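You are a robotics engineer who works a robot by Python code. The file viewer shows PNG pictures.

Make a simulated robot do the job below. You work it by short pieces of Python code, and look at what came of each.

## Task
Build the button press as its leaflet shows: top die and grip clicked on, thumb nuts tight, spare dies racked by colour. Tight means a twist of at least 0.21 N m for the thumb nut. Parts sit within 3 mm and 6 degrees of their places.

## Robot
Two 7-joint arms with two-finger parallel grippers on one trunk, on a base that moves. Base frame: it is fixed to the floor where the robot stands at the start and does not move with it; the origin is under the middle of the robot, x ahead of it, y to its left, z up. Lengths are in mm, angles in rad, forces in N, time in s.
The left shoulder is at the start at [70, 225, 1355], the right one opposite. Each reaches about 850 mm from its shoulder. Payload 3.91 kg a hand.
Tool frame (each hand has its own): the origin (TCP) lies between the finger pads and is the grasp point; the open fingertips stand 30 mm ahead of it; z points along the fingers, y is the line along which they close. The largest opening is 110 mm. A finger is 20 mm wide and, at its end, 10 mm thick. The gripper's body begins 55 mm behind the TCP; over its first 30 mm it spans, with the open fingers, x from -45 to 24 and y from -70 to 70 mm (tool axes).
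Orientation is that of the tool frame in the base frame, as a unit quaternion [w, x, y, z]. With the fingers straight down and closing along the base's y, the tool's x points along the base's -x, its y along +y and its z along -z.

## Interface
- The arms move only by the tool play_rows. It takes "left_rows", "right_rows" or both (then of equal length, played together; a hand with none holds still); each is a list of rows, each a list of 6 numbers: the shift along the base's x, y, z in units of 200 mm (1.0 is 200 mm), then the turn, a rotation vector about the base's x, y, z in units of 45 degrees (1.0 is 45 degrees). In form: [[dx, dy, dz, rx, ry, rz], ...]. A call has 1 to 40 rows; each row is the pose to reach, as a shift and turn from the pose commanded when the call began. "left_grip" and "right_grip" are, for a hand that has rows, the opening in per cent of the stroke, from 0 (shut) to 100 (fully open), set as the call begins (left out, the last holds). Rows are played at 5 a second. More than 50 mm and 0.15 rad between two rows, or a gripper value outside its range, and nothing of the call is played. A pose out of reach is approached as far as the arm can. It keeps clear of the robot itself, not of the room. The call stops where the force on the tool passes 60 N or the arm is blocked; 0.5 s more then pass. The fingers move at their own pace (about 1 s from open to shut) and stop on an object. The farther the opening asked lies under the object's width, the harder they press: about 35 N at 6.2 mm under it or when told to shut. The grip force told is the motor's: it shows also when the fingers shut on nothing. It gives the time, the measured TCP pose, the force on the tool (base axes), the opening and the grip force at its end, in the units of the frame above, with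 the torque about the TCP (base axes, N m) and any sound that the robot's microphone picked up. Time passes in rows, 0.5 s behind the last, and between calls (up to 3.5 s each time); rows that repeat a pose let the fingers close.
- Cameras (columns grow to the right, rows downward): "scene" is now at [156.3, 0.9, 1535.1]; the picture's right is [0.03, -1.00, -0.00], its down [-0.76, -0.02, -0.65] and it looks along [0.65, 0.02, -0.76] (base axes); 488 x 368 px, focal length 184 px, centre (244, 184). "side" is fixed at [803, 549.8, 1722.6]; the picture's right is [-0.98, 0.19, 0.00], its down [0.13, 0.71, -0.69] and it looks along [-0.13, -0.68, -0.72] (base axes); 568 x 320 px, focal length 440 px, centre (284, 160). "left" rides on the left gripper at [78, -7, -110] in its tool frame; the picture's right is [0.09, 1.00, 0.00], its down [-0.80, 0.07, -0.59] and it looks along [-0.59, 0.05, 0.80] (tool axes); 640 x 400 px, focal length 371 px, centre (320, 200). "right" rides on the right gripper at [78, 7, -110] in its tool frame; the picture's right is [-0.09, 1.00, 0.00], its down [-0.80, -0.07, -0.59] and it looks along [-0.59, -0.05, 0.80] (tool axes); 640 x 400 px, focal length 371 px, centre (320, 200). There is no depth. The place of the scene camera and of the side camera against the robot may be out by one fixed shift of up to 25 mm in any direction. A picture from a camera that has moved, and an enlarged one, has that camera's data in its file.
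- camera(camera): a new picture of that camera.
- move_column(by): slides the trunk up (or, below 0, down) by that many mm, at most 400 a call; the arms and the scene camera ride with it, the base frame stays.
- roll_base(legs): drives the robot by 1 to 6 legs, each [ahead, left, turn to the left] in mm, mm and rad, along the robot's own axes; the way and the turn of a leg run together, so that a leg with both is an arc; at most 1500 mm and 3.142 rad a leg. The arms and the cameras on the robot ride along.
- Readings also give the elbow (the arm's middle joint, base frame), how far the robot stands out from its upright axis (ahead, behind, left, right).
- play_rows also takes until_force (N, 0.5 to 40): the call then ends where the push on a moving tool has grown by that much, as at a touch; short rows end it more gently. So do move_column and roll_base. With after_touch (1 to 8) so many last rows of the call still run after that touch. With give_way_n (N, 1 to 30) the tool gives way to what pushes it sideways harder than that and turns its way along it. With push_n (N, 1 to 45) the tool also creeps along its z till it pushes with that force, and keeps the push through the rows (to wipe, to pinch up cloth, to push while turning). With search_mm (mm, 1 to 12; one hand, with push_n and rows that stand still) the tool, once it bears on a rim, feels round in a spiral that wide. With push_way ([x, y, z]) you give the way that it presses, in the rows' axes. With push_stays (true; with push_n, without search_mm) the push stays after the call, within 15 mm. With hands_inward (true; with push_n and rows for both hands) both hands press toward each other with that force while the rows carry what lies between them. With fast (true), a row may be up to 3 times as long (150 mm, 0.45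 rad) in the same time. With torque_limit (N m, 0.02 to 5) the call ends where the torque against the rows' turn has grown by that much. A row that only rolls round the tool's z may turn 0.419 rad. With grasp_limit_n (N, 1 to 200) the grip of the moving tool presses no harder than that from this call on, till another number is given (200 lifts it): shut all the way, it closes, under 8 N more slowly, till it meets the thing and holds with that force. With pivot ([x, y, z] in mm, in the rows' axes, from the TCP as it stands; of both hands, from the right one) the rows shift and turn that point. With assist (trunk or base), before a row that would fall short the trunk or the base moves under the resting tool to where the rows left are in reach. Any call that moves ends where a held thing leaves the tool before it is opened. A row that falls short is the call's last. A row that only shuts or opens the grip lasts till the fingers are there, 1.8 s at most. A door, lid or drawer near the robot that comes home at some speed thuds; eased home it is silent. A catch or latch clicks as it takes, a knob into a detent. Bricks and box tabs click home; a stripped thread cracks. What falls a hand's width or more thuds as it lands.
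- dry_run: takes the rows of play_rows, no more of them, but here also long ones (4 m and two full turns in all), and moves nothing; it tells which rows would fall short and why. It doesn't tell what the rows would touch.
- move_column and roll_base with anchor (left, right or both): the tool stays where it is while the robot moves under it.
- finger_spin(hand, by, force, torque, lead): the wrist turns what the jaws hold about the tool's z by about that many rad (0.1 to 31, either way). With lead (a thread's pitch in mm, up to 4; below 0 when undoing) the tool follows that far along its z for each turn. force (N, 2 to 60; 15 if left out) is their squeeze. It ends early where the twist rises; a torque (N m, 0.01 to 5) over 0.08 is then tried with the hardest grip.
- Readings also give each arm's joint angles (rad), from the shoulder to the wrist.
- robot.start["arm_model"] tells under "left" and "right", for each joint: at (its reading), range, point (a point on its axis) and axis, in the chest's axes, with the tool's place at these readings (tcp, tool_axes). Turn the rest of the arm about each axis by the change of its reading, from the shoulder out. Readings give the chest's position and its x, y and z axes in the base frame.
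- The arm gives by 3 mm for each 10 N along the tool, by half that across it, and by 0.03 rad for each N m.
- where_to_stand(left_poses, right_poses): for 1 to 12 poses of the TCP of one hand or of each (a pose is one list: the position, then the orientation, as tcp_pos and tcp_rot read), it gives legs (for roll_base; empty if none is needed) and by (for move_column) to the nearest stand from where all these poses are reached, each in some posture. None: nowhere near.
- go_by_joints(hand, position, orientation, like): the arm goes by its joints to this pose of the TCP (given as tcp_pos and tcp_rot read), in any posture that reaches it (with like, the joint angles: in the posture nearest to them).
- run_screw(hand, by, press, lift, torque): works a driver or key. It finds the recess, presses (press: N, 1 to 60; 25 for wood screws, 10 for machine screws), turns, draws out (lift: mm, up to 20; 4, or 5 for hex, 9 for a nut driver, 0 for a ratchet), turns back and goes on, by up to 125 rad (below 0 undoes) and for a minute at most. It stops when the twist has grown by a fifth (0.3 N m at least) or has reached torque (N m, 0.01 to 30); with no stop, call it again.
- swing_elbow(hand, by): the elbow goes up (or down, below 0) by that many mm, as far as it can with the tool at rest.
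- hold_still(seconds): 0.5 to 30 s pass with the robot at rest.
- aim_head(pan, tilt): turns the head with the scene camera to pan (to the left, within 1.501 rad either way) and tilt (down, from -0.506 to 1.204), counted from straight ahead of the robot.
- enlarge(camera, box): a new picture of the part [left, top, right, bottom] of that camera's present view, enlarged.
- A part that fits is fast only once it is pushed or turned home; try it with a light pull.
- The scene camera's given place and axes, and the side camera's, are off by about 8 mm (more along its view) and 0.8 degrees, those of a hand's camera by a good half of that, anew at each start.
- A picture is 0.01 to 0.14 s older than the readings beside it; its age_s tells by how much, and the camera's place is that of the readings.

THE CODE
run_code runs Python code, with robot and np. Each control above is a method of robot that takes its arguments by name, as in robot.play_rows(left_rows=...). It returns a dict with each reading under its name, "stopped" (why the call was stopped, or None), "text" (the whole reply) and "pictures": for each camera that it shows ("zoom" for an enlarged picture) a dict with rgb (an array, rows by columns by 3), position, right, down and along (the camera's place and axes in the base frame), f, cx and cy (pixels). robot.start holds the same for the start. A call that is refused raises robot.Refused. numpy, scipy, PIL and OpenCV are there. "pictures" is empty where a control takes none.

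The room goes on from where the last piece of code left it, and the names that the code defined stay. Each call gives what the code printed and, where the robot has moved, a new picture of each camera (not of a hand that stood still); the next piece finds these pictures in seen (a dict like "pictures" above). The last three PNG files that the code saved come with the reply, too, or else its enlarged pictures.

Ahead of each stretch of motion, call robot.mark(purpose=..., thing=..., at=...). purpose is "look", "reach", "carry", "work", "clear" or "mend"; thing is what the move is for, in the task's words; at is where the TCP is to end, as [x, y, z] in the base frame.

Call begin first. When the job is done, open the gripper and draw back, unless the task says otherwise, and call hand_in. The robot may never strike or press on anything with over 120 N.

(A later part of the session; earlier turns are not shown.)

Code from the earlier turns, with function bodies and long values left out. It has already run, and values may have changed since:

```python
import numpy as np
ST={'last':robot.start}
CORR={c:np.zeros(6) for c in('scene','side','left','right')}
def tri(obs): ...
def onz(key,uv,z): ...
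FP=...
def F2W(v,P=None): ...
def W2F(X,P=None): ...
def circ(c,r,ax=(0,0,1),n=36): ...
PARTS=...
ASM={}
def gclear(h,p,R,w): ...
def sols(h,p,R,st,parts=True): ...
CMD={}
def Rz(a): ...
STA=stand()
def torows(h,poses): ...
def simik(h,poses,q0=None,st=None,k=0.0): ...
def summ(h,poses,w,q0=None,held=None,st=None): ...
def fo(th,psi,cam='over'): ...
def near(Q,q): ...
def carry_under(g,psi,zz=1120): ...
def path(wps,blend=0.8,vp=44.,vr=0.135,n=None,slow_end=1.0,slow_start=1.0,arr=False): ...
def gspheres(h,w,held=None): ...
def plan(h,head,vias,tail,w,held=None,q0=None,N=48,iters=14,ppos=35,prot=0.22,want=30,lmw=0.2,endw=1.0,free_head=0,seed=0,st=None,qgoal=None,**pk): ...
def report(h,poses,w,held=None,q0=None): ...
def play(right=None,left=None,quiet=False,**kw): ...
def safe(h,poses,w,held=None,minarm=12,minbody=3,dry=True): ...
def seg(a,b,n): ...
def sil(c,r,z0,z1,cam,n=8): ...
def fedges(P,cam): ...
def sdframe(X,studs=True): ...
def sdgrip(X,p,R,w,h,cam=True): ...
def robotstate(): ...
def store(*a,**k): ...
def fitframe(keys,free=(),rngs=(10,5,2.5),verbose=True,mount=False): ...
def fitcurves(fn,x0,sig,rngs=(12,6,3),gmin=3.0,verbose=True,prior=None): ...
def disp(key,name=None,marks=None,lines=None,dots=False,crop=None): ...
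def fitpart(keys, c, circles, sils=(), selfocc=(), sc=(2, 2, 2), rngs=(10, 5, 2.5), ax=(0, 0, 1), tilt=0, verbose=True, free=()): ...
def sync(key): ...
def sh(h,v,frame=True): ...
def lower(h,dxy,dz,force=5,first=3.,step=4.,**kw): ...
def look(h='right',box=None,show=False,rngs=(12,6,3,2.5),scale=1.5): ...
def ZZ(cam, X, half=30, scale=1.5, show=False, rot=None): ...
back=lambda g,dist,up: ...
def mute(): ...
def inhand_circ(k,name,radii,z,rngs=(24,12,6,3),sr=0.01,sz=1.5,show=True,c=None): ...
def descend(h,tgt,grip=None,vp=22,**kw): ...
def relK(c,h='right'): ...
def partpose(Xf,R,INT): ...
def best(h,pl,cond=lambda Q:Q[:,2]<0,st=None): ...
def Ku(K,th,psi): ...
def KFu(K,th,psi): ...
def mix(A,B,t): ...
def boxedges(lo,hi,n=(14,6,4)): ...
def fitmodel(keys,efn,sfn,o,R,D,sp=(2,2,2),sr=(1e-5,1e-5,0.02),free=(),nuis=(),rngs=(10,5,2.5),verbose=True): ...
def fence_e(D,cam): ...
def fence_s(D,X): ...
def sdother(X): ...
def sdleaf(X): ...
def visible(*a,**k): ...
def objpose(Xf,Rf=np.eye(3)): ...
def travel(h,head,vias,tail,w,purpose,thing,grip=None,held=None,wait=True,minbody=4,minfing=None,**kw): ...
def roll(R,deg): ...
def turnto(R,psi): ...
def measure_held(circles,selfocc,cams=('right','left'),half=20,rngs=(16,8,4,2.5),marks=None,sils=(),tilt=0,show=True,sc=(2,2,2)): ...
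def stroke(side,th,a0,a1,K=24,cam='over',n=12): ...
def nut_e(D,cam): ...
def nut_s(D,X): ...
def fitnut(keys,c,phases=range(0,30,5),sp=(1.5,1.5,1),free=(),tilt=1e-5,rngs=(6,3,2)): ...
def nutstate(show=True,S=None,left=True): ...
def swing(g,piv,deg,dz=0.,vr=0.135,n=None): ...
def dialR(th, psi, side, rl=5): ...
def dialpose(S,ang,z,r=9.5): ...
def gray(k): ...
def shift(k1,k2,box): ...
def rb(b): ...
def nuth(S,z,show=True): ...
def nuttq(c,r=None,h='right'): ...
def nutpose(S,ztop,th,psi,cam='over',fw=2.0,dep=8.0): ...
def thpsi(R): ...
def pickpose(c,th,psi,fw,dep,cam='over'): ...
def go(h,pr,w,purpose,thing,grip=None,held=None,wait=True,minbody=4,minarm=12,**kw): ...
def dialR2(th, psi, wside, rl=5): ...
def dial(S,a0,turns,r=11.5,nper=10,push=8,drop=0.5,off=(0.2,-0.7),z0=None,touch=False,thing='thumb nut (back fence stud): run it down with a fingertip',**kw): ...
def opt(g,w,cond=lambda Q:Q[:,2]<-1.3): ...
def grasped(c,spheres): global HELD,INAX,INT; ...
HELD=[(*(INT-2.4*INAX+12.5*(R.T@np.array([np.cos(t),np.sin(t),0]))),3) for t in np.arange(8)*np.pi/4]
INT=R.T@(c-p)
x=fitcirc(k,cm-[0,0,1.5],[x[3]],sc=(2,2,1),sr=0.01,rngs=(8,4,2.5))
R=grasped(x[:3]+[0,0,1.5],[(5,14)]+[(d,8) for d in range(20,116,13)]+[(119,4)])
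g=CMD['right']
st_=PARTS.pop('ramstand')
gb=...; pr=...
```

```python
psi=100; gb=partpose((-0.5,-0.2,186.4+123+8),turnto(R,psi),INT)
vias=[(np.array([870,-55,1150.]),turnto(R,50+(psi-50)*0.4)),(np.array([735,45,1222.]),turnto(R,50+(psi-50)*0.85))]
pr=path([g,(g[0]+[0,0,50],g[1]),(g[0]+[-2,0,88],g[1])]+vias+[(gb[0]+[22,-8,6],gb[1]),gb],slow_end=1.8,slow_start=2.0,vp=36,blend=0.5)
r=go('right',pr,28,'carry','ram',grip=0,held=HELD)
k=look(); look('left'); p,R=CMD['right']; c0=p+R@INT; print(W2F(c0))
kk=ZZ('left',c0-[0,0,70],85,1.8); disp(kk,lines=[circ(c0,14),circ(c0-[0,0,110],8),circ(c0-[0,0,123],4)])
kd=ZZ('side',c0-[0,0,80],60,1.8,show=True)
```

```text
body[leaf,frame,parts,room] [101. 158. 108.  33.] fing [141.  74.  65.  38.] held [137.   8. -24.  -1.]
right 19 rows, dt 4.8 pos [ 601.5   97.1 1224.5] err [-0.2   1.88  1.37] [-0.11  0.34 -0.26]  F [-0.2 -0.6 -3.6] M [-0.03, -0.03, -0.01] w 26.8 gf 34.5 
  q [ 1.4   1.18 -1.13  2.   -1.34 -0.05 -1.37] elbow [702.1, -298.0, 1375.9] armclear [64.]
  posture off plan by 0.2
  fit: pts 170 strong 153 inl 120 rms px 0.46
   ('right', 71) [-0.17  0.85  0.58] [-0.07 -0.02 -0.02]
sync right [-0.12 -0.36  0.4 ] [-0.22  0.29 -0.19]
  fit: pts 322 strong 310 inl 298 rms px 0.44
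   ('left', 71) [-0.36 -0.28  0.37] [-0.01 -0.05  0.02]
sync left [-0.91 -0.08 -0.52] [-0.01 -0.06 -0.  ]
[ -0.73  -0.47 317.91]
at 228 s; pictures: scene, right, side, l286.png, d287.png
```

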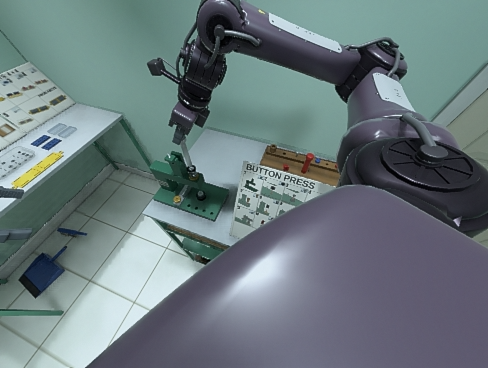

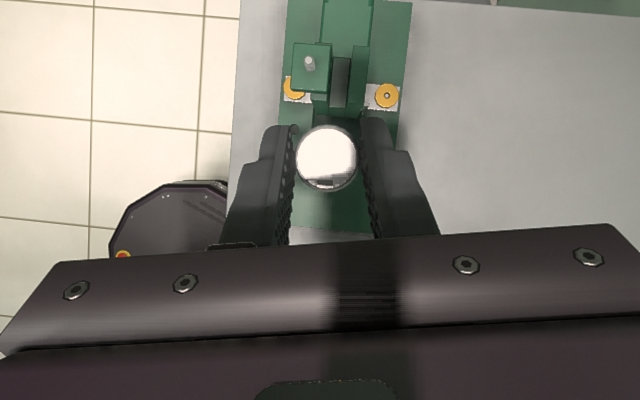

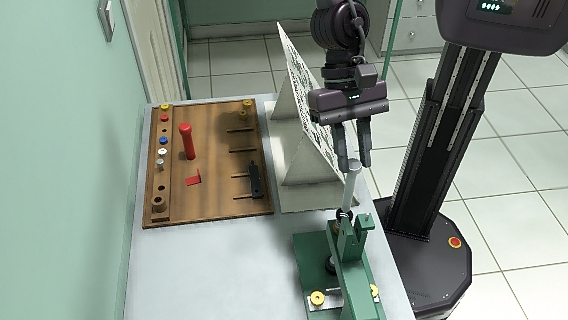

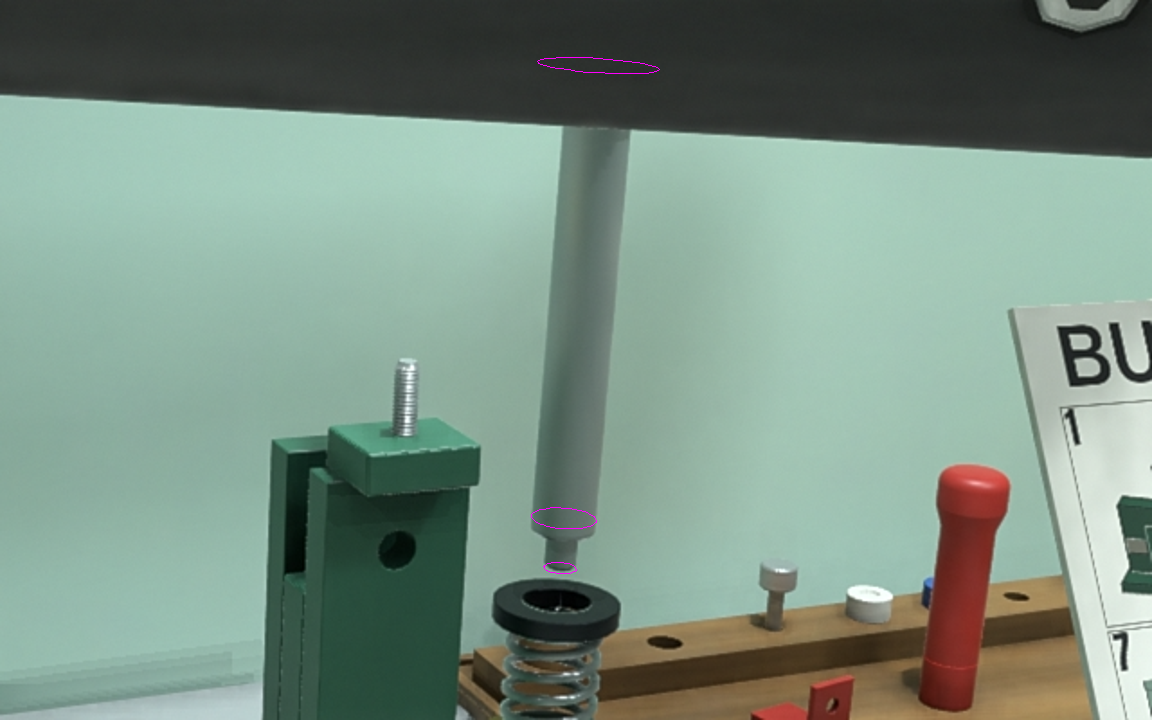

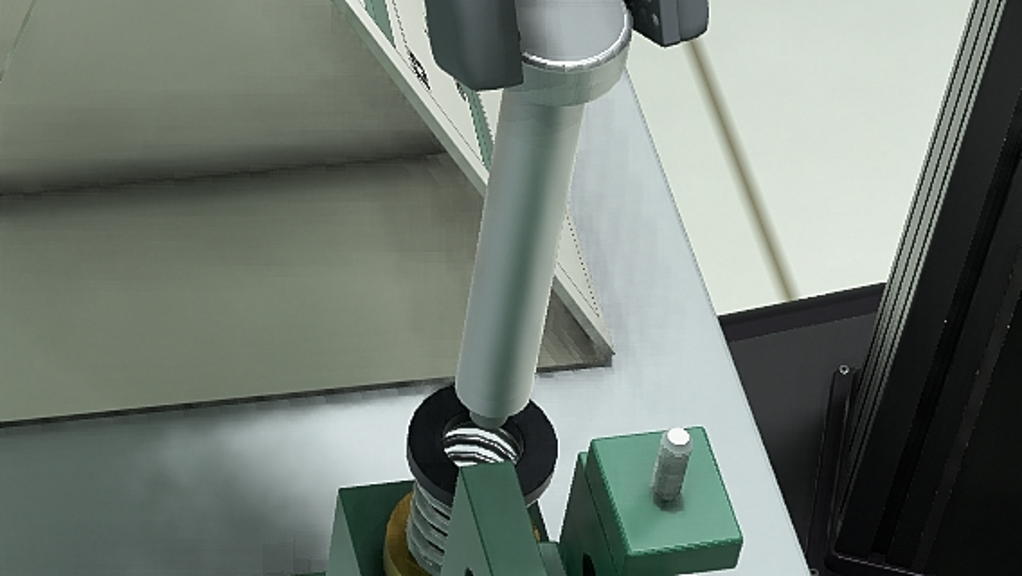

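```python
print(CORR.keys() if len(CORR)<12 else list(CORR.keys())[:6], CORR.get('side'))
kd2=ZZ('side',F2W((0,20,170)),110,1.5); 
c=fitpart([kk,kd],c0,[],sils=[(8,-110,-14),(3.75,-122,-116)],selfocc=[],sc=(0.5,0.5,0.01),tilt=0.02,rngs=(5,3,2)); ax=ST['axis']; print(W2F(c),W2F(c-113*ax),np.degrees(ax@Rz(FP['yaw'])))
cr_=fitpart([kk,kd],F2W((-1,0,186.4)),[(0,15.86),(0,8.6),(-4.8,15.86)],selfocc=[(15.86,-4.8,0)],sc=(2,2,0.3)); print('ring',W2F(cr_))
disp(kd,dots=True,lines=[circ(c-110*ax,8),circ(c,14),circ(F2W((-18.4,52.4,254.8)),3)])
```

```text
['scene', 'side', 'left', 'right', ('left', 0), ('left', 3)] [ 5.18  6.27  8.42 -0.01  0.   -0.01]
  fit: pts 79 strong 72 inl 64 rms px 0.51
[ -0.48  -0.98 317.91] [ -0.83  -0.41 204.91] [ 0.18 -0.29 57.29]
  fit: pts 263 strong 248 inl 208 rms px 0.45
ring [ -0.67  -0.12 186.31]
at 228 s; pictures: d287.png
```

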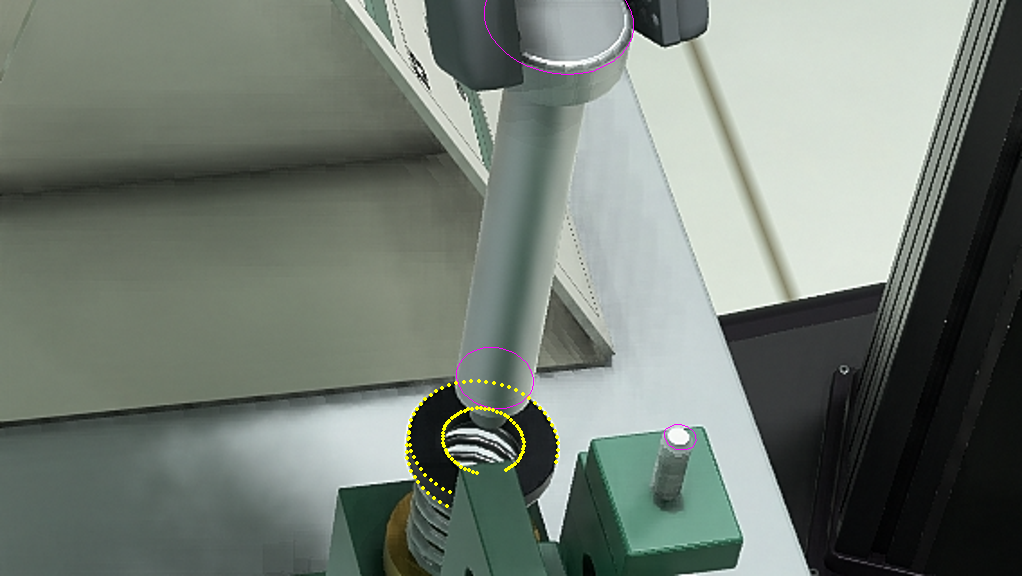

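```python
zs=np.r_[5,np.linspace(12,121.6,16)]
poses=[sh('right',(0.2+0.3*min(1,z/50),0.15+0.4*z/121,-z)) for z in zs]
robot.mark(purpose='carry',thing='ram',at=poses[-1][0].tolist())
r=play(right=poses,until_force=6)
k=look(); look('left'); p,R=CMD['right']; c0=p+R@INT; print(W2F(c0))
kk=ZZ('left',F2W((0,0,150)),75,1.5); disp(kk,lines=[circ(c0,14),circ(c0-[0,0,110],8),circ(c0-[0,0,123],4)])
```

```text
right 17 rows, dt 5.2 pos [ 602.2   97.  1103.9] err [0.12 1.42 1.83] [ 0.3  -0.    0.05]  F [-0.3  0.6  0. ] M [0.0, 0.02, 0.0] w 26.8 gf 34.6 
  q [ 1.14  1.2  -1.25  1.96 -1.01 -0.22 -1.54] elbow [698.8, -314.9, 1345.0] armclear [50.]
  fit: pts 114 strong 102 inl 91 rms px 0.49
   ('right', 72) [-0.13  0.81  0.48] [-0.14 -0.01 -0.02]
sync right [-0.29 -0.02  0.89] [ 0.11 -0.02  0.05]
  fit: pts 322 strong 310 inl 296 rms px 0.44
   ('left', 72) [ 0.24 -0.39  0.24] [0.02 0.   0.01]
sync left [ 0.08 -0.26  0.43] [0.01 0.02 0.06]
[ -0.51   0.26 197.41]
at 233 s; pictures: scene, right, side, l291.png
```

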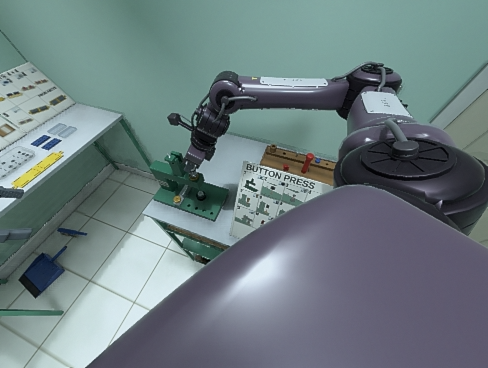

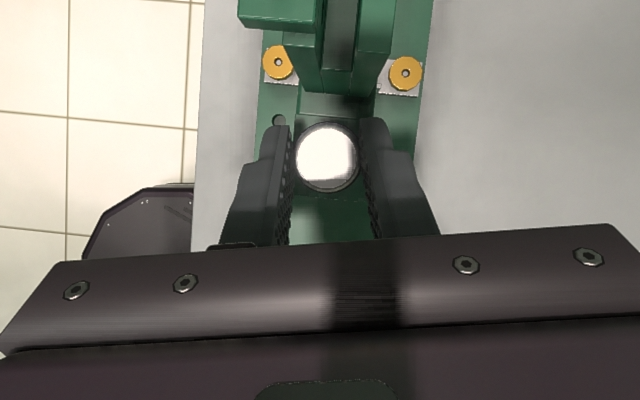

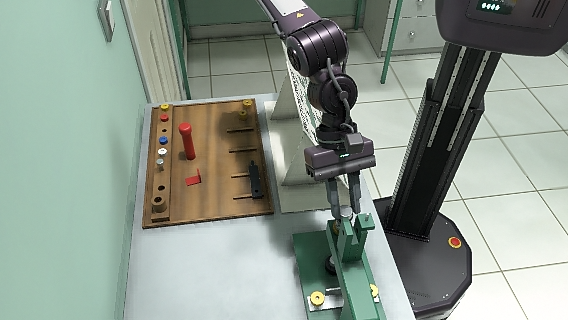

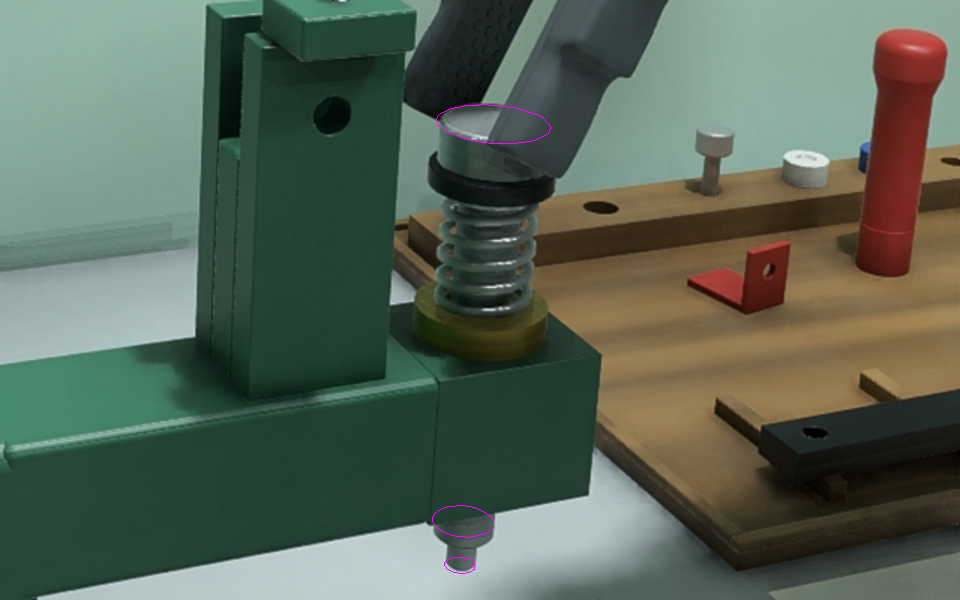

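```python
ASM['ramhead']=(-0.3,0,14,186.3,197); ASM['ramtip']=(-0.2,-0.2,8,82,102); ASM['ramtip2']=(-0.2,-0.2,3.8,74,82); ASM['ring']=(-0.5,0,15.9,181.5,186.3)
ct=np.array([735.5,-418.0,889.6]); pt=PARTS.pop('topdie')
for th in (55,60,64):
    print('pick',th,' | '.join('%d:%s'%(psi,opt(pickpose(ct,th,psi,2,19.5),32,lambda Q:Q[:,2]<0)) for psi in range(50,121,10)))
    sk={n:ASM.pop(n) for n in('ramtip','ramtip2')}
    print('place',th,' | '.join('%d:%s'%(psi,opt(pickpose(F2W((0,0,82.5)),th,psi,2,19.5),30,lambda Q:Q[:,2]<0)) for psi in range(-10,71,10))); ASM.update(sk)
PARTS['topdie']=pt
```

```text
pick 55 50:b18 f2 c38 l0.14 | 60:b19 f2 c45 l0.13 | 70:b19 f2 c49 l0.16 | 80:b20 f2 c52 l0.18 | 90:b24 f2 c45 l0.22 | 100:b23 f2 c38 l0.25 | 110:b23 f2 c37 l0.26 | 120:b23 f2 c35 l0.34
place 55 -10:b19 f-2 c22 l0.05 | 0:b29 f1 c17 l0.11 | 10:b26 f-1 c20 l0.13 | 20:b23 f-2 c14 l0.35 | 30:b21 f1 c107 l0.11 | 40:b19 f1 c55 l0.32 | 50:b19 f1 c33 l0.22 | 60:b20 f1 c46 l0.28 | 70:b20 f0 c21 l0.15
pick 60 50:b15 f2 c46 l0.11 | 60:b13 f2 c56 l0.12 | 70:b13 f2 c58 l0.14 | 80:b15 f2 c52 l0.21 | 90:b16 f2 c41 l0.27 | 100:b15 f2 c34 l0.25 | 110:b15 f1 c34 l0.28 | 120:b15 f1 c24 l0.35
place 60 -10:b25 f-0 c28 l0.02 | 0:b36 f3 c15 l0.10 | 10:b32 f1 c23 l0.13 | 20:b29 f-0 c27 l0.17 | 30:b27 f3 c19 l0.44 | 40:b26 f3 c50 l0.33 | 50:b26 f4 c42 l0.21 | 60:b26 f4 c41 l0.28 | 70:b14 f1 c16 l0.15
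pick 64 50:b8 f2 c52 l0.13 | 60:b9 f2 c65 l0.13 | 70:b9 f2 c61 l0.18 | 80:b9 f2 c51 l0.27 | 90:b10 f2 c41 l0.27 | 100:b9 f1 c31 l0.25 | 110:b9 f-0 c18 l0.15 | 120:b9 f-1 -
place 64 -10:b30 f3 - | 0:b41 f5 c20 l0.07 | 10:b37 f4 c21 l0.13 | 20:b34 f2 c32 l0.19 | 30:b32 f4 c27 l0.17 | 40:b31 f5 c42 l0.30 | 50:b30 f6 c42 l0.22 | 60:b31 f5 c38 l0.28 | 70:b8 f3 c11 l0.08
at 233 s; pictures: none, as the robot has not moved
```

```python
def lsol(h,g,n=6,mincl=10,st=None):
    Q,cl,lm,pw=sols(h,*g,st or STA); o=np.argsort(-np.minimum(cl,150*lm)); seen_=[]
    for i in o:
        if cl[i]<mincl: continue
        if all(np.linalg.norm(Q[i]-s)>0.7 for s in seen_): seen_.append(Q[i]); print('    ',Q[i].round(2),round(cl[i]),round(lm[i],2),'el',pw[i,3].round())
        if len(seen_)>=n: break
pt=PARTS.pop('topdie')
for psi in (70,85):
    print('pick',psi); lsol('right',pickpose(ct,61,psi,2,19.5))
for psi in (35,45,55):
    print('place',psi); lsol('right',pickpose(F2W((0,0,72)),61,psi,2,19.5))
PARTS['topdie']=pt
```

```text
pick 70
     [-0.97  0.99 -0.64  0.91  1.31  0.57 -1.47] 56 0.16 el [ 561. -524. 1274.]
     [-0.8   0.41  1.08  0.91 -1.31  0.57  2.85] 65 0.15 el [ 439. -524. 1191.]
     [ 2.2   2.14  2.43  0.89  1.34  0.54 -1.44] 54 0.12 el [ 565. -521. 1271.]
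     [-1.08  0.49  0.69  1.15 -0.64  0.9  -2.92] 64 0.07 el [ 440. -563. 1250.]
pick 85
     [-0.86  0.88 -0.43  0.66  1.21  1.09 -1.51] 45 0.26 el [ 543. -519. 1242.]
     [-0.86  0.78  0.51  0.68 -1.19  1.09  2.79] 38 0.21 el [ 532. -523. 1237.]
     [-1.06  0.88 -0.1   0.9   0.76  1.15 -1.91] 55 0.09 el [ 537. -540. 1273.]
     [-1.09  0.76  0.42  0.97 -0.53  1.17 -2.92] 51 0.06 el [ 513. -551. 1270.]
place 35
     [ 1.17  0.53 -1.97  1.64 -1.27 -1.45  0.3 ] 31 0.2 el [ 625. -135. 1274.]
     [ 0.1   0.4  -0.93  1.64  1.27 -0.78 -2.83] 40 0.17 el [ 507. -305. 1105.]
     [ 1.15  0.71 -2.07  1.78 -0.1  -1.5  -0.77] 25 0.49 el [ 655. -183. 1280.]
     [ 1.12  0.7  -2.16  1.76  0.47 -1.5  -1.24] 21 0.41 el [ 652. -184. 1272.]
     [ 1.14  0.67 -1.97  1.74 -0.66 -1.5  -0.3 ] 17 0.51 el [ 648. -171. 1277.]
     [ 1.45  0.15 -2.49  1.61 -1.41 -1.04  0.91] 92 0.05 el [ 554.  -46. 1336.]
place 45
     [-0.06  0.46 -0.76  1.76  0.97 -0.67 -2.79] 41 0.21 el [ 507. -352. 1110.]
     [ 1.28  0.71 -2.39  1.81  0.54 -1.36 -1.24] 27 0.17 el [ 661. -176. 1304.]
     [ 1.45  0.56 -2.41  1.81 -0.54 -1.36 -0.17] 49 0.16 el [ 642. -129. 1339.]
     [ 1.4   0.65 -2.42  1.84 -0.   -1.38 -0.71] 37 0.14 el [ 657. -156. 1329.]
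     [ 1.49  0.37 -2.48  1.76 -0.98 -1.27  0.37] 71 0.09 el [ 608.  -86. 1348.]
     [ 0.82  0.77 -1.93  1.74  1.11 -1.18 -2.05] 12 0.35 el [ 645. -236. 1225.]
place 55
     [-0.19  0.53 -0.6   1.84  0.67 -0.58 -2.72] 41 0.28 el [ 512. -388. 1122.]
     [ 1.23  0.79 -2.42  1.82  0.83 -1.13 -1.58] 16 0.15 el [ 669. -201. 1299.]
at 233 s; pictures: none, as the robot has not moved
```

```python
g=CMD['right']; RES={}
for th,psi in ((57,65),(57,85),(57,105)):
    gp=pickpose(ct,th,psi,4.5,19.5); hov=(gp[0]+[0,0,35],gp[1]); sk={n:ASM.pop(n) for n in('ring','ramhead')}
    head=[g,back(g,4,18)]; tail=[(hov[0]+[5,5,40],hov[1]),hov]
    pr1=plan('right',head,[(np.array([670,60,1150.]),fo(30,100)),(np.array([780,-100,1100.]),fo(35,95)),(np.array([780,-300,1040.]),fo(48,psi))],tail,37,iters=22,prot=0.3,lmw=0.12,slow_end=1.4,slow_start=1.6); ASM.update(sk)
    report('right',pr1,37); s=summ('right',pr1+path([hov,gp],vp=20),37); print(th,psi,s); RES[psi]=(pr1,ST['vias'],s['qend'],gp)
```

```text
cost 38.7 {'n': 18, 'err': 19.9, 'arm': 48, 'at': 14, 'lm': 0.0, 'j': 2, 'lat': 15, 'dq': 0.15, 'qend': array([ 1.73,  2.56, -2.56,  1.45, -0.09,  0.78, -2.4 ]), 'el': array([ 452., -589., 1330.])}
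body[leaf,frame,parts,room] [32. 78. 50. 55.] fing [30.  6. 18. 36.]
57 65 {'n': 21, 'err': 36.8, 'arm': 48, 'at': 14, 'lm': 0.0, 'j': 2, 'lat': 15, 'dq': 0.15, 'qend': array([ 1.85,  2.56, -2.56,  1.34, -0.26,  0.82, -2.53]), 'el': array([ 455., -581., 1301.])}
cost 23.5 {'n': 19, 'err': 0.0, 'arm': 53, 'at': 0, 'lm': 0.05, 'j': 3, 'lat': 18, 'dq': 0.2, 'qend': array([ 1.87,  2.43, -2.51,  1.18, -0.61,  1.02, -2.91]), 'el': array([ 495., -571., 1303.])}
body[leaf,frame,parts,room] [57. 78. 51. 55.] fing [45.  7. 18. 36.]
57 85 {'n': 22, 'err': 14.3, 'arm': 53, 'at': 0, 'lm': 0.0, 'j': 3, 'lat': 20, 'dq': 0.2, 'qend': array([ 1.99,  2.44, -2.56,  1.09, -0.69,  0.98, -3.  ]), 'el': array([ 496., -562., 1279.])}
cost 53.3 {'n': 20, 'err': 45.0, 'arm': 53, 'at': 0, 'lm': 0.0, 'j': 3, 'lat': 17, 'dq': 0.28, 'qend': array([ 1.71,  2.2 , -2.56,  1.18, -0.58,  1.13, -3.  ]), 'el': array([ 551., -554., 1344.])}
body[leaf,frame,parts,room] [60. 78. 57. 55.] fing [56.  6. 18. 36.]
57 105 {'n': 23, 'err': 79.1, 'arm': 53, 'at': 0, 'lm': 0.0, 'j': 3, 'lat': 17, 'dq': 0.28, 'qend': array([ 1.77,  2.25, -2.56,  1.21, -0.61,  1.02, -3.  ]), 'el': array([ 540., -558., 1333.])}
at 233 s; pictures: none, as the robot has not moved
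```

```python
pt=PARTS.pop('topdie')
for dz in (0,-60,59):
    st=(STA[0],STA[1],STA[2],STA[3]+dz)
    for th,fw in ((50,8),(53,6),(56,4)):
        out=[]
        for psi in range(40,111,10):
            g_=pickpose(ct,th,psi,fw,20); s=best('right',g_,cond=lambda Q:(Q[:,2]<0)&(Q[:,1]>1.5),st=st); b,f=gclear('right',*g_,32)
            out.append('%d:b%.0f '%(psi,b.min())+('-' if s is None else 'c%d l%.2f q1=%.1f'%(s[1],s[2],s[0][0])))
        print(dz,th,' | '.join(out))
PARTS['topdie']=pt
```

```text
0 50 40:b8 - | 50:b17 - | 60:b27 - | 70:b27 - | 80:b29 c56 l0.06 q1=1.9 | 90:b32 c54 l0.15 q1=2.2 | 100:b31 - | 110:b31 -
0 53 40:b10 - | 50:b19 - | 60:b23 - | 70:b23 - | 80:b24 c57 l0.04 q1=2.0 | 90:b27 c43 l0.11 q1=2.3 | 100:b26 - | 110:b26 -
0 56 40:b9 - | 50:b17 - | 60:b18 - | 70:b18 - | 80:b20 c56 l0.02 q1=2.2 | 90:b22 - | 100:b21 - | 110:b21 -
-60 50 40:b8 - | 50:b17 - | 60:b27 - | 70:b27 c52 l0.04 q1=1.5 | 80:b29 c58 l0.10 q1=1.6 | 90:b32 c59 l0.15 q1=1.7 | 100:b31 c51 l0.15 q1=2.0 | 110:b31 -
-60 53 40:b10 - | 50:b19 - | 60:b23 - | 70:b23 c57 l0.03 q1=1.6 | 80:b24 c61 l0.09 q1=1.6 | 90:b27 c60 l0.12 q1=1.7 | 100:b26 c49 l0.13 q1=2.0 | 110:b26 -
-60 56 40:b9 - | 50:b17 - | 60:b18 - | 70:b18 c62 l0.02 q1=1.6 | 80:b20 c63 l0.07 q1=1.7 | 90:b22 c56 l0.12 q1=2.0 | 100:b21 c44 l0.02 q1=2.0 | 110:b21 -
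59 50 40:b8 - | 50:b17 - | 60:b27 - | 70:b27 - | 80:b29 c47 l0.07 q1=2.3 | 90:b32 c-3 l0.05 q1=2.9 | 100:b31 c-19 l0.05 q1=2.9 | 110:b31 -
59 53 40:b10 - | 50:b19 - | 60:b23 - | 70:b23 - | 80:b24 c37 l0.04 q1=2.5 | 90:b27 c-11 l0.04 q1=2.9 | 100:b26 c-25 l0.02 q1=2.9 | 110:b26 -
59 56 40:b9 - | 50:b17 - | 60:b18 - | 70:b18 - | 80:b20 - | 90:b22 c-15 l0.01 q1=3.0 | 100:b21 c-26 l0.02 q1=2.9 | 110:b21 -
at 233 s; pictures: none, as the robot has not moved
```

```python
th,psi,fw=52,87,7
gp=pickpose(ct,th,psi,fw,20); hov=(gp[0]+[0,0,30],gp[1]); sk={n:ASM.pop(n) for n in('ring','ramhead')}
head=[g,back(g,4,18)]; tail=[(hov[0]+[5,5,40],hov[1]),hov]
pr1=plan('right',head,RES[85][1],tail,37,iters=24,prot=0.25,lmw=0.12,slow_end=1.4,slow_start=1.6); ASM.update(sk); V1=ST['vias']
report('right',pr1,37); s=summ('right',pr1+path([hov,gp],vp=20),37); print(s); q1=s['qend']
INT2=gp[1].T@(ct-gp[0]); AX=gp[1].T@np.array([0,0,1.]); HELD2=[(*(INT2-10*AX),12)]
pt=PARTS.pop('topdie'); R2={}
for pp in (40,):
    gb=partpose((-0.2,-0.2,67),fo(th,pp),INT2); e_=partpose((-0.2,-0.2,82.5),fo(th,pp),INT2)
    vias=[(np.array([790,-250,1050.]),fo(40,85)),(np.array([770,-90,1120.]),fo(28,88)),(np.array([650,40,1150.]),fo(22,80)),(np.array([500,70,1090.]),fo(25,35))]
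    pr2=plan('right',[gp,(gp[0]+[0,0,35],gp[1])],vias,[back(gb,45,4),gb],22,HELD2,q0=q1,iters=26,prot=0.3,lmw=0.12,slow_end=1.4,slow_start=1.6); V2=ST['vias']; report('right',pr2,22,HELD2)
    sk={n:ASM.pop(n) for n in('ramtip','ramtip2')}; print(summ('right',pr2+path([gb,e_],vp=8),22,q0=q1),gclear('right',*e_,22),gclear('right',*e_,30)); ASM.update(sk)
    print([(tuple(p.round().astype(int).tolist()),thpsi(R_)) for p,R_ in pr2[::2]])
PARTS['topdie']=pt
```

```text
cost 22.4 {'n': 20, 'err': 0.0, 'arm': 53, 'at': 0, 'lm': 0.06, 'j': 3, 'lat': 19, 'dq': 0.18, 'qend': array([ 1.84,  2.4 , -2.5 ,  1.22, -0.62,  0.94, -2.91]), 'el': array([ 501., -571., 1313.])}
body[leaf,frame,parts,room] [57. 77. 54. 58.] fing [47.  6. 13. 31.]
{'n': 23, 'err': 7.1, 'arm': 53, 'at': 0, 'lm': 0.0, 'j': 3, 'lat': 21, 'dq': 0.18, 'qend': array([ 1.96,  2.4 , -2.56,  1.12, -0.69,  0.92, -3.  ]), 'el': array([ 505., -562., 1288.])}
cost 24.8 {'n': 24, 'err': 0.0, 'arm': 43, 'at': 5, 'lm': 0.01, 'j': 7, 'lat': 0, 'dq': 0.29, 'qend': array([ 1.45,  0.49, -2.3 ,  1.77, -1.  , -1.13,  0.23]), 'el': array([ 629., -111., 1341.])}
body[leaf,frame,parts,room] [46. 21. 39. 40.] fing [44.  9. 14. 13.] held [60.  5. 25. 11.]
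{'n': 28, 'err': 0.0, 'arm': 43, 'at': 5, 'lm': 0.01, 'j': 7, 'lat': 0, 'dq': 0.29, 'qend': array([ 1.47,  0.52, -2.27,  1.8 , -1.06, -1.13,  0.25]), 'el': array([ 635., -117., 1347.])} (array([ 58.57,  20.72, 194.67, 109.08]), array([ 95.32,   0.92, 204.86,  82.48])) (array([ 58.57,  20.72, 194.67, 109.08]), array([ 91.86,   2.11, 201.22,  82.48]))
[((734, -442, 908), (52, 87)), ((738, -404, 950), (46, 89)), ((747, -327, 990), (34, 97)), ((753, -250, 1030), (24, 111)), ((744, -175, 1073), (22, 109)), ((728, -101, 1117), (22, 101)), ((697, -32, 1158), (25, 87)), ((632, 17, 1167), (29, 74)), ((558, 32, 1123), (28, 67)), ((513, 47, 1062), (32, 55)), ((534, 57, 996), (45, 45)), ((570, 80, 958), (52, 40))]
at 233 s; pictures: none, as the robot has not moved
```

```python
pt=PARTS.pop('topdie')
for psi in range(-180,180,15):
    g_=pickpose(ct,58,psi,3.5,20); b,f=gclear('right',*g_,32)
    if b.min()>3:
        print(psi,'b',b.round(),'f',f.round()); lsol('right',g_,n=3,mincl=20)
PARTS['topdie']=pt
```

```text
-180 b [145. 395.  43.  18.] f [ 64. 402.  14.   1.]
-165 b [130. 375.  33.  18.] f [ 58. 399.  14.   1.]
-105 b [ 48. 245.  26.  18.] f [ 44. 339.   8.   1.]
     [ 1.09  0.93 -2.45  0.96 -1.38  0.37  1.43] 46 0.09 el [ 678. -253. 1285.]
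     [1.24 0.34 2.5  1.26 0.31 0.87 2.65] 21 0.07 el [ 611. -113. 1281.]
-90 b [ 35. 224.  20.  18.] f [ 40. 340.   5.   1.]
     [ 1.12  1.   -2.38  1.19 -1.38  0.03  1.45] 37 0.08 el [ 684. -269. 1298.]
-75 b [ 25. 221.  12.  18.] f [ 36. 342.   3.   1.]
-60 b [ 11. 236.  12.  18.] f [ 27. 339.   3.   1.]
45 b [ 14. 428.  21.  23.] f [ 27. 405.   3.   1.]
     [ 2.07  1.99  2.38  1.34  1.3  -0.04 -1.51] 28 0.16 el [ 593. -513. 1308.]
     [-0.99  0.07  0.93  1.5  -0.58  0.43 -2.79] 25 0.16 el [ 325. -532. 1211.]
     [-0.97  1.19 -0.92  1.32  1.35 -0.1  -1.48] 28 0.11 el [ 602. -503. 1304.]
60 b [ 18. 449.  16.  18.] f [ 32. 408.   3.   1.]
     [ 2.12  2.02  2.35  1.13  1.32  0.24 -1.49] 52 0.15 el [ 588. -514. 1298.]
     [-1.02  1.13 -0.79  1.13  1.32  0.24 -1.49] 52 0.14 el [ 588. -514. 1298.]
     [-1.05  0.29  0.85  1.31 -0.7   0.64 -2.9 ] 61 0.1 el [ 386. -556. 1231.]
75 b [ 33. 468.  17.  18.] f [ 36. 413.   3.   1.]
     [-0.99  1.04 -0.63  0.92  1.26  0.64 -1.51] 55 0.16 el [ 570. -522. 1282.]
     [-0.85  0.49  0.99  0.9  -1.28  0.62  2.86] 61 0.15 el [ 458. -533. 1207.]
     [ 2.21  2.09  2.38  0.88  1.33  0.57 -1.45] 51 0.13 el [ 576. -515. 1277.]
90 b [ 38. 484.  25.  19.] f [ 40. 419.   4.   1.]
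     [-0.88  0.94 -0.46  0.69  1.16  1.11 -1.58] 41 0.27 el [ 557. -517. 1254.]
     [-0.83  0.86  0.42  0.63 -1.24  1.1   2.72] 35 0.23 el [ 552. -514. 1243.]
     [-1.09  0.94 -0.12  0.91  0.69  1.16 -1.98] 51 0.06 el [ 551. -536. 1284.]
105 b [ 55. 489.  30.  18.] f [ 44. 422.   2.   1.]
     [-0.91  1.01 -0.24  0.74  0.53  1.41 -2.18] 35 0.24 el [ 574. -513. 1269.]
     [-0.99  1.03 -0.02  0.81 -0.19  1.39 -2.79] 45 0.17 el [ 580. -515. 1283.]
     [-0.59  1.07 -0.32  0.48 -0.97  1.52  2.79] 24 0.21 el [ 603. -471. 1249.]
120 b [ 77. 474.  38.  18.] f [ 46. 415.   1.   1.]
     [-0.66  1.09 -0.52  0.57  0.25  1.6  -2.52] 29 0.41 el [ 602. -479. 1258.]
     [-0.58  1.14 -0.56  0.56 -0.28  1.6  -2.99] 21 0.01 el [ 615. -467. 1263.]
135 b [ 95. 455.  48.  18.] f [ 49. 410.   5.   1.]
150 b [115. 435.  60.  18.] f [ 53. 406.  10.   1.]
165 b [133. 414.  53.  18.] f [ 59. 404.  14.   1.]
at 233 s; pictures: none, as the robot has not moved
```

```python
pt=PARTS.pop('topdie')
for th,fw in ((54,5.5),(57,4)):
    for psi in range(-125,-85,7):
        g_=pickpose(ct,th,psi,fw,20); b,f=gclear('right',*g_,32)
        print(th,psi,'b',b.round(),'f',f.round(),best('right',g_,cond=lambda Q:(Q[:,2]<0)),best('right',(g_[0]+[0,0,35],g_[1]),cond=lambda Q:(Q[:,2]<0)))
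PARTS['topdie']=pt
```

```text
54 -125 b [ 77. 304.  -1.  24.] f [ 47. 352.  12.   1.] (array([ 1.02,  0.9 , -2.55,  0.71, -1.34,  0.81,  1.44]), -6, np.float64(0.01)) (array([ 1.16,  1.03, -2.49,  0.87, -1.44,  0.64,  1.42]), 22, np.float64(0.02))
54 -118 b [ 68. 285.  14.  24.] f [ 46. 347.  11.   1.] (array([ 1.07,  0.95, -2.47,  0.84, -1.35,  0.59,  1.44]), 11, np.float64(0.09)) (array([ 1.24,  1.06, -2.52,  1.01, -1.41,  0.51,  1.45]), 34, np.float64(0.05))
54 -111 b [ 59. 268.  31.  24.] f [ 45. 343.   9.   1.] (array([ 1.1 ,  1.  , -2.41,  0.96, -1.36,  0.41,  1.44]), 31, np.float64(0.11)) (array([ 1.3 ,  1.09, -2.53,  1.12, -1.39,  0.37,  1.47]), 49, np.float64(0.04))
54 -104 b [ 51. 254.  32.  24.] f [ 44. 341.   8.   1.] (array([ 1.12,  1.04, -2.37,  1.07, -1.36,  0.25,  1.44]), 51, np.float64(0.11)) (array([ 1.33,  1.11, -2.52,  1.22, -1.39,  0.24,  1.47]), 53, np.float64(0.05))
54 -97 b [ 44. 243.  32.  24.] f [ 43. 341.   8.   1.] (array([ 1.14,  1.07, -2.35,  1.17, -1.36,  0.1 ,  1.44]), 55, np.float64(0.11)) (array([ 1.35,  1.13, -2.5 ,  1.32, -1.39,  0.1 ,  1.47]), 53, np.float64(0.06))
54 -90 b [ 38. 235.  24.  24.] f [ 40. 342.   6.   1.] (array([ 1.15,  1.09, -2.34,  1.27, -1.36, -0.03,  1.44]), 46, np.float64(0.11)) (array([ 1.35,  1.16, -2.48,  1.4 , -1.4 , -0.03,  1.47]), 54, np.float64(0.07))
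57 -125 b [ 76. 299.  -6.  20.] f [ 47. 350.  11.   1.] None None
57 -118 b [ 66. 279.  10.  20.] f [ 46. 345.  10.   1.] (array([ 1.  ,  0.87, -2.49,  0.72, -1.4 ,  0.67,  1.38]), 7, np.float64(0.06)) (array([ 1.19,  0.99, -2.53,  0.92, -1.44,  0.57,  1.41]), 26, np.float64(0.03))
57 -111 b [ 56. 261.  28.  20.] f [ 45. 341.   9.   1.] (array([ 1.08,  0.92, -2.49,  0.89, -1.36,  0.51,  1.43]), 28, np.float64(0.07)) (array([ 1.24,  1.02, -2.53,  1.05, -1.42,  0.42,  1.44]), 43, np.float64(0.03))
57 -104 b [ 48. 246.  27.  20.] f [ 44. 339.   8.   1.] (array([ 1.11,  0.96, -2.45,  1.01, -1.36,  0.33,  1.44]), 50, np.float64(0.1)) (array([ 1.25,  1.07, -2.45,  1.15, -1.44,  0.24,  1.44]), 59, np.float64(0.02))
57 -97 b [ 41. 234.  27.  20.] f [ 42. 339.   7.   1.] (array([ 1.13,  0.99, -2.4 ,  1.11, -1.37,  0.17,  1.45]), 48, np.float64(0.1)) (array([ 1.26,  1.1 , -2.43,  1.25, -1.45,  0.1 ,  1.45]), 53, np.float64(0.02))
57 -90 b [ 36. 227.  21.  20.] f [ 40. 341.   5.   1.] (array([ 1.14,  1.02, -2.4 ,  1.22, -1.37,  0.03,  1.46]), 39, np.float64(0.1)) (array([ 1.34,  1.08, -2.55,  1.36, -1.39,  0.03,  1.49]), 48, np.float64(0.02))
at 233 s; pictures: none, as the robot has not moved
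```

```python
kd=ZZ('side',np.array([735,-170,880.]),40,2,show=True); kd2=ZZ('side',np.array([900,-215,885.]),40,2,show=True); kl=ZZ('left',np.array([900,-215,890.]),40,2,show=True)
print(FP); print(robot.start['arm_model']['right'])
```

```text
{'x0': np.float64(600.8683112805084), 'y0': np.float64(104.55792946665595), 'z0': np.float64(883.3785488107812), 'yaw': np.float64(-0.02714828278528632), 'hw': np.float64(74.79402164898146), 'bR': np.float64(-94.95648195748798), 'bL': np.float64(189.81963163714607), 'ht': np.float64(140.94689102684748), 'hb': np.float64(101.57867863052792), 'aw': np.float64(21.863010340531535), 'ra': np.float64(-54.02522058514683), 'rb0': np.float64(28.03543773893846), 'rdb': np.float64(34.04232918522862), 'sa': np.float64(54.062554354355896), 'sb': np.float64(74.90640801592372), 'sh': np.float64(25.095150713661766), 'fw': np.float64(17.287126196505366), 'fb0': np.float64(34.37213441123613), 'fb1': np.float64(70.09550903268538), 'fh': np.float64(228.03715498842337), 'ta': np.float64(-18.35772750753175), 'tb': np.float64(52.39064446461192), 'th': np.float64(254.77292911517904), 'bt': np.float64(20.005502002243574), 'r0': np.float64(8.390607194839653), 'rr': np.float64(6.479675994960367), 'rh': np.float64(12.243727989370706), 'ca0': np.float64(-29.925469902747803), 'ca1': np.float64(-6.8032510884190325), 'cb0': np.float64(38.599878170494215), 'cb1': np.float64(65.93118007005671), 'ch': np.float64(237.79966461253807), 'pb': np.float64(52.14321714935908), 'pc': np.float64(210.28093933015896), 'pr': np.float64(4.563407381526058), 'sr': np.float64(2.7215910387166025), 'nb0': np.float64(23.758284586655137), 'nb1': np.float64(22.299999999996977), 'slot': 6.6}
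{'at': [-0.3372, 2.1389, 0.42097, 2.13593, -1.28352, 0.45466, 2.41885], 'range': [[-1.15192, 2.96706], [-0.40143, 2.56563], [-2.56563, 2.56563], [0.03491, 2.51327], [-1.46608, 1.46608], [-2.00713, 2.00713], [-3.00197, 3.00197]], 'point': [[64.8, -153.0, 0.7], [64.8, -223.0, 0.8], [80.7, -298.8, 46.6], [137.1, -471.3, 154.2], [358.4, -301.7, 91.7], [383.5, -323.6, 24.5], [383.9, -323.6, -30.5]], 'axis': [[0.0, -1.0, 0.0014], [-0.9449, 0.0005, 0.3273], [0.1761, -0.8422, 0.5097], [-0.1344, 0.4923, 0.86], [0.671, -0.5934, 0.4446], [0.6612, 0.7502, 0.0034], [0.0068, -0.0015, -1.0]], 'slides': [False, False, False, False, False, False, False], 'tcp': [384.8, -323.8, -165.5], 'tool_axes': [[-1.0, -0.0003, -0.0068], [-0.0002, 1.0, -0.0015], [0.0068, -0.0015, -1.0]]}
at 233 s; pictures: d292.png, d293.png, l294.png
```

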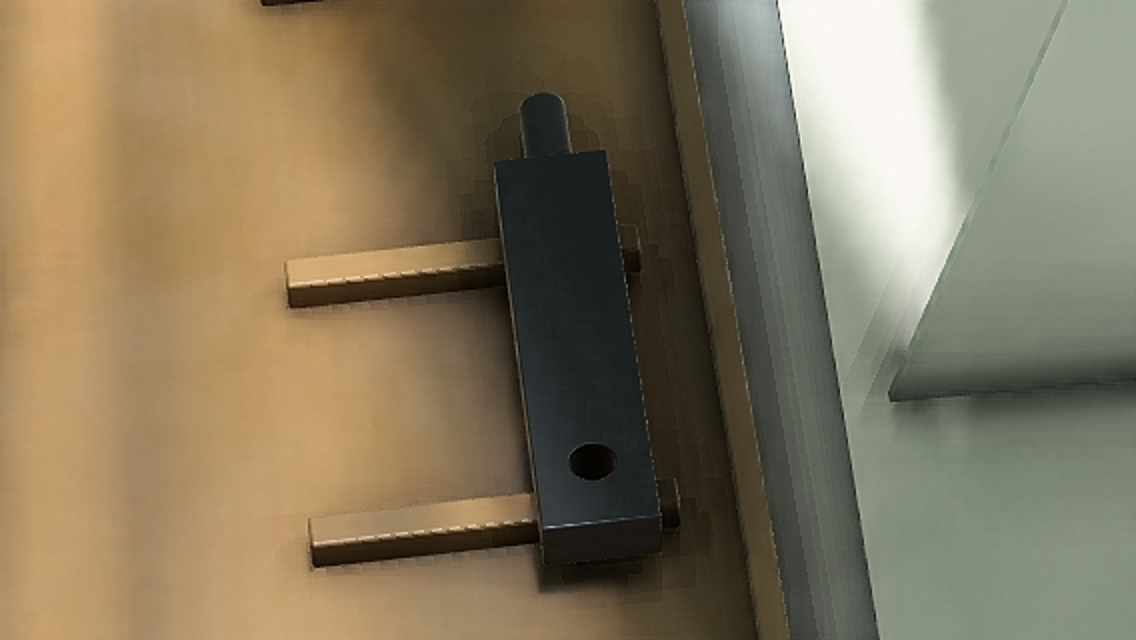

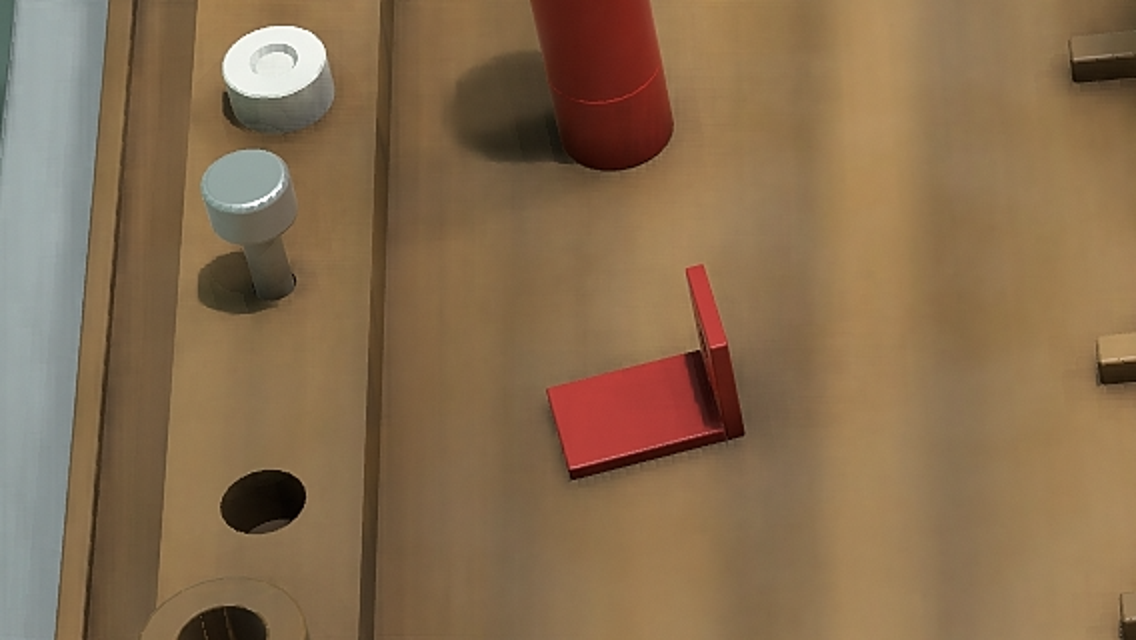

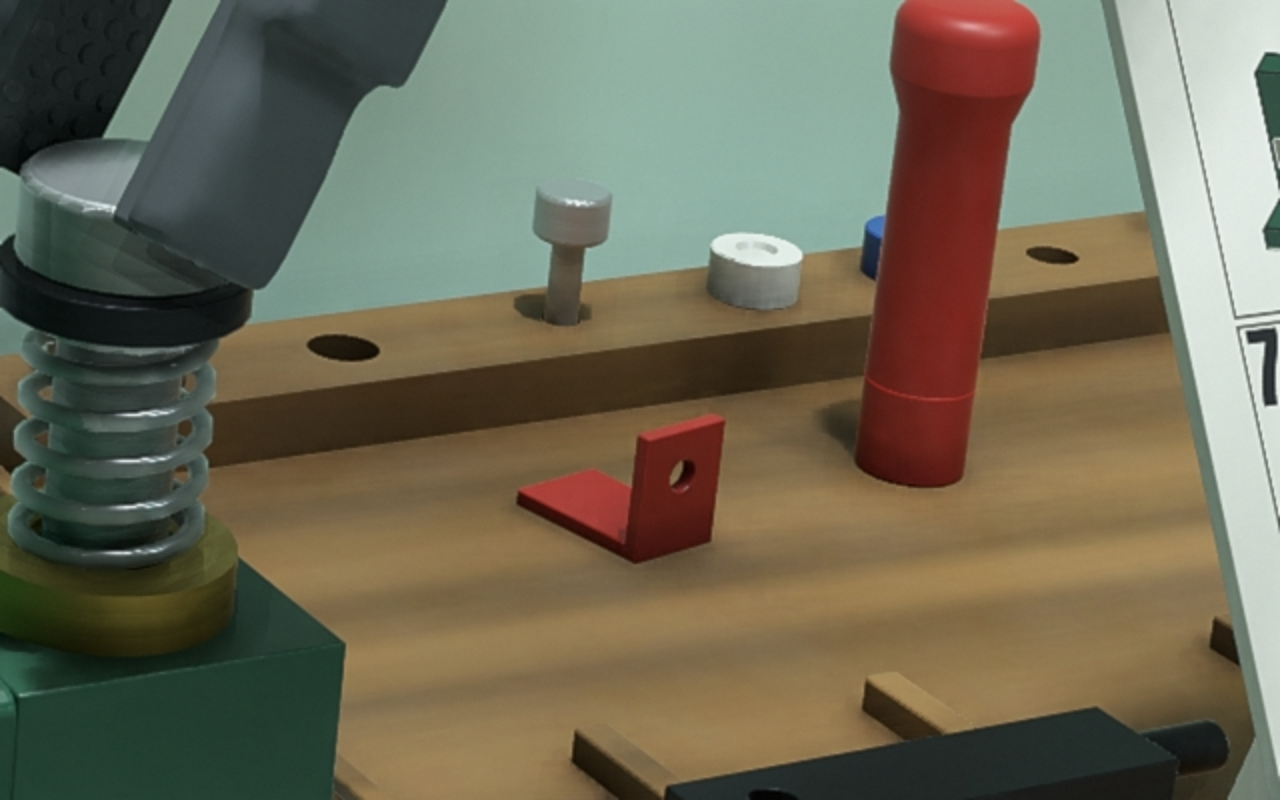

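```python
zt=886.6
L=[onz(kd,uv,zt) for uv in((496,162),(607,150),(660,514),(541,528),(593,461))]; print(np.round(L,1)); print('w',np.linalg.norm(L[0]-L[1]),np.linalg.norm(L[2]-L[3]),'len',np.linalg.norm(L[1]-L[2]),'hole from end',np.linalg.norm(L[4]-(L[2]+L[3])/2))
print('bottom corner',onz(kd,(662,551),874.6),onz(kd,(543,565),874.6),'spigot tip',onz(kd,(542,96),883))
for n,a,b in(('keeper top near',(712,346),(639,435)),('keeper top near outer',(726,344),(646,437)),('top far outer',(703,266),(724,418)),('foot near outer',(744,434),(638,561)),('end near bottom',(571,478),(518,503)),('end far top',(548,390),(596,471)),('pin top',(245,178),(574,193))):
    print(n,tri((kd2,a),(kl,b)) if 0 else tri([(kd2,a),(kl,b)]))
```

```text
[[ 744.8 -210.8  886.6]
 [ 721.1 -210.4  886.6]
 [ 724.1 -110.5  886.6]
 [ 747.9 -110.9  886.6]
 [ 735.4 -126.2  886.6]]
w 23.682109157716113 23.884139356418576 len 99.94302261671562 hole from end 15.578787295535383
bottom corner [ 723.95 -110.54  874.6 ] [ 748.03 -111.01  874.6 ] spigot tip [ 732.4  -231.71  883.  ]
keeper top near (array([ 869.59, -191.6 ,  897.12]), array([0.03, 0.03]))
keeper top near outer (array([ 866.66, -191.12,  897.85]), array([0.05, 0.05]))
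top far outer (array([ 870.35, -214.43,  897.41]), array([0.27, 0.27]))
foot near outer (array([ 866.55, -192.4 ,  868.44]), array([0.42, 0.42]))
end near bottom (array([ 902.64, -186.27,  868.09]), array([0.15, 0.15]))
end far top (array([ 906.37, -209.48,  870.75]), array([0.42, 0.42]))
pin top (array([ 960.78, -236.97,  915.85]), array([0.19, 0.19]))
at 233 s; pictures: none, as the robot has not moved
```

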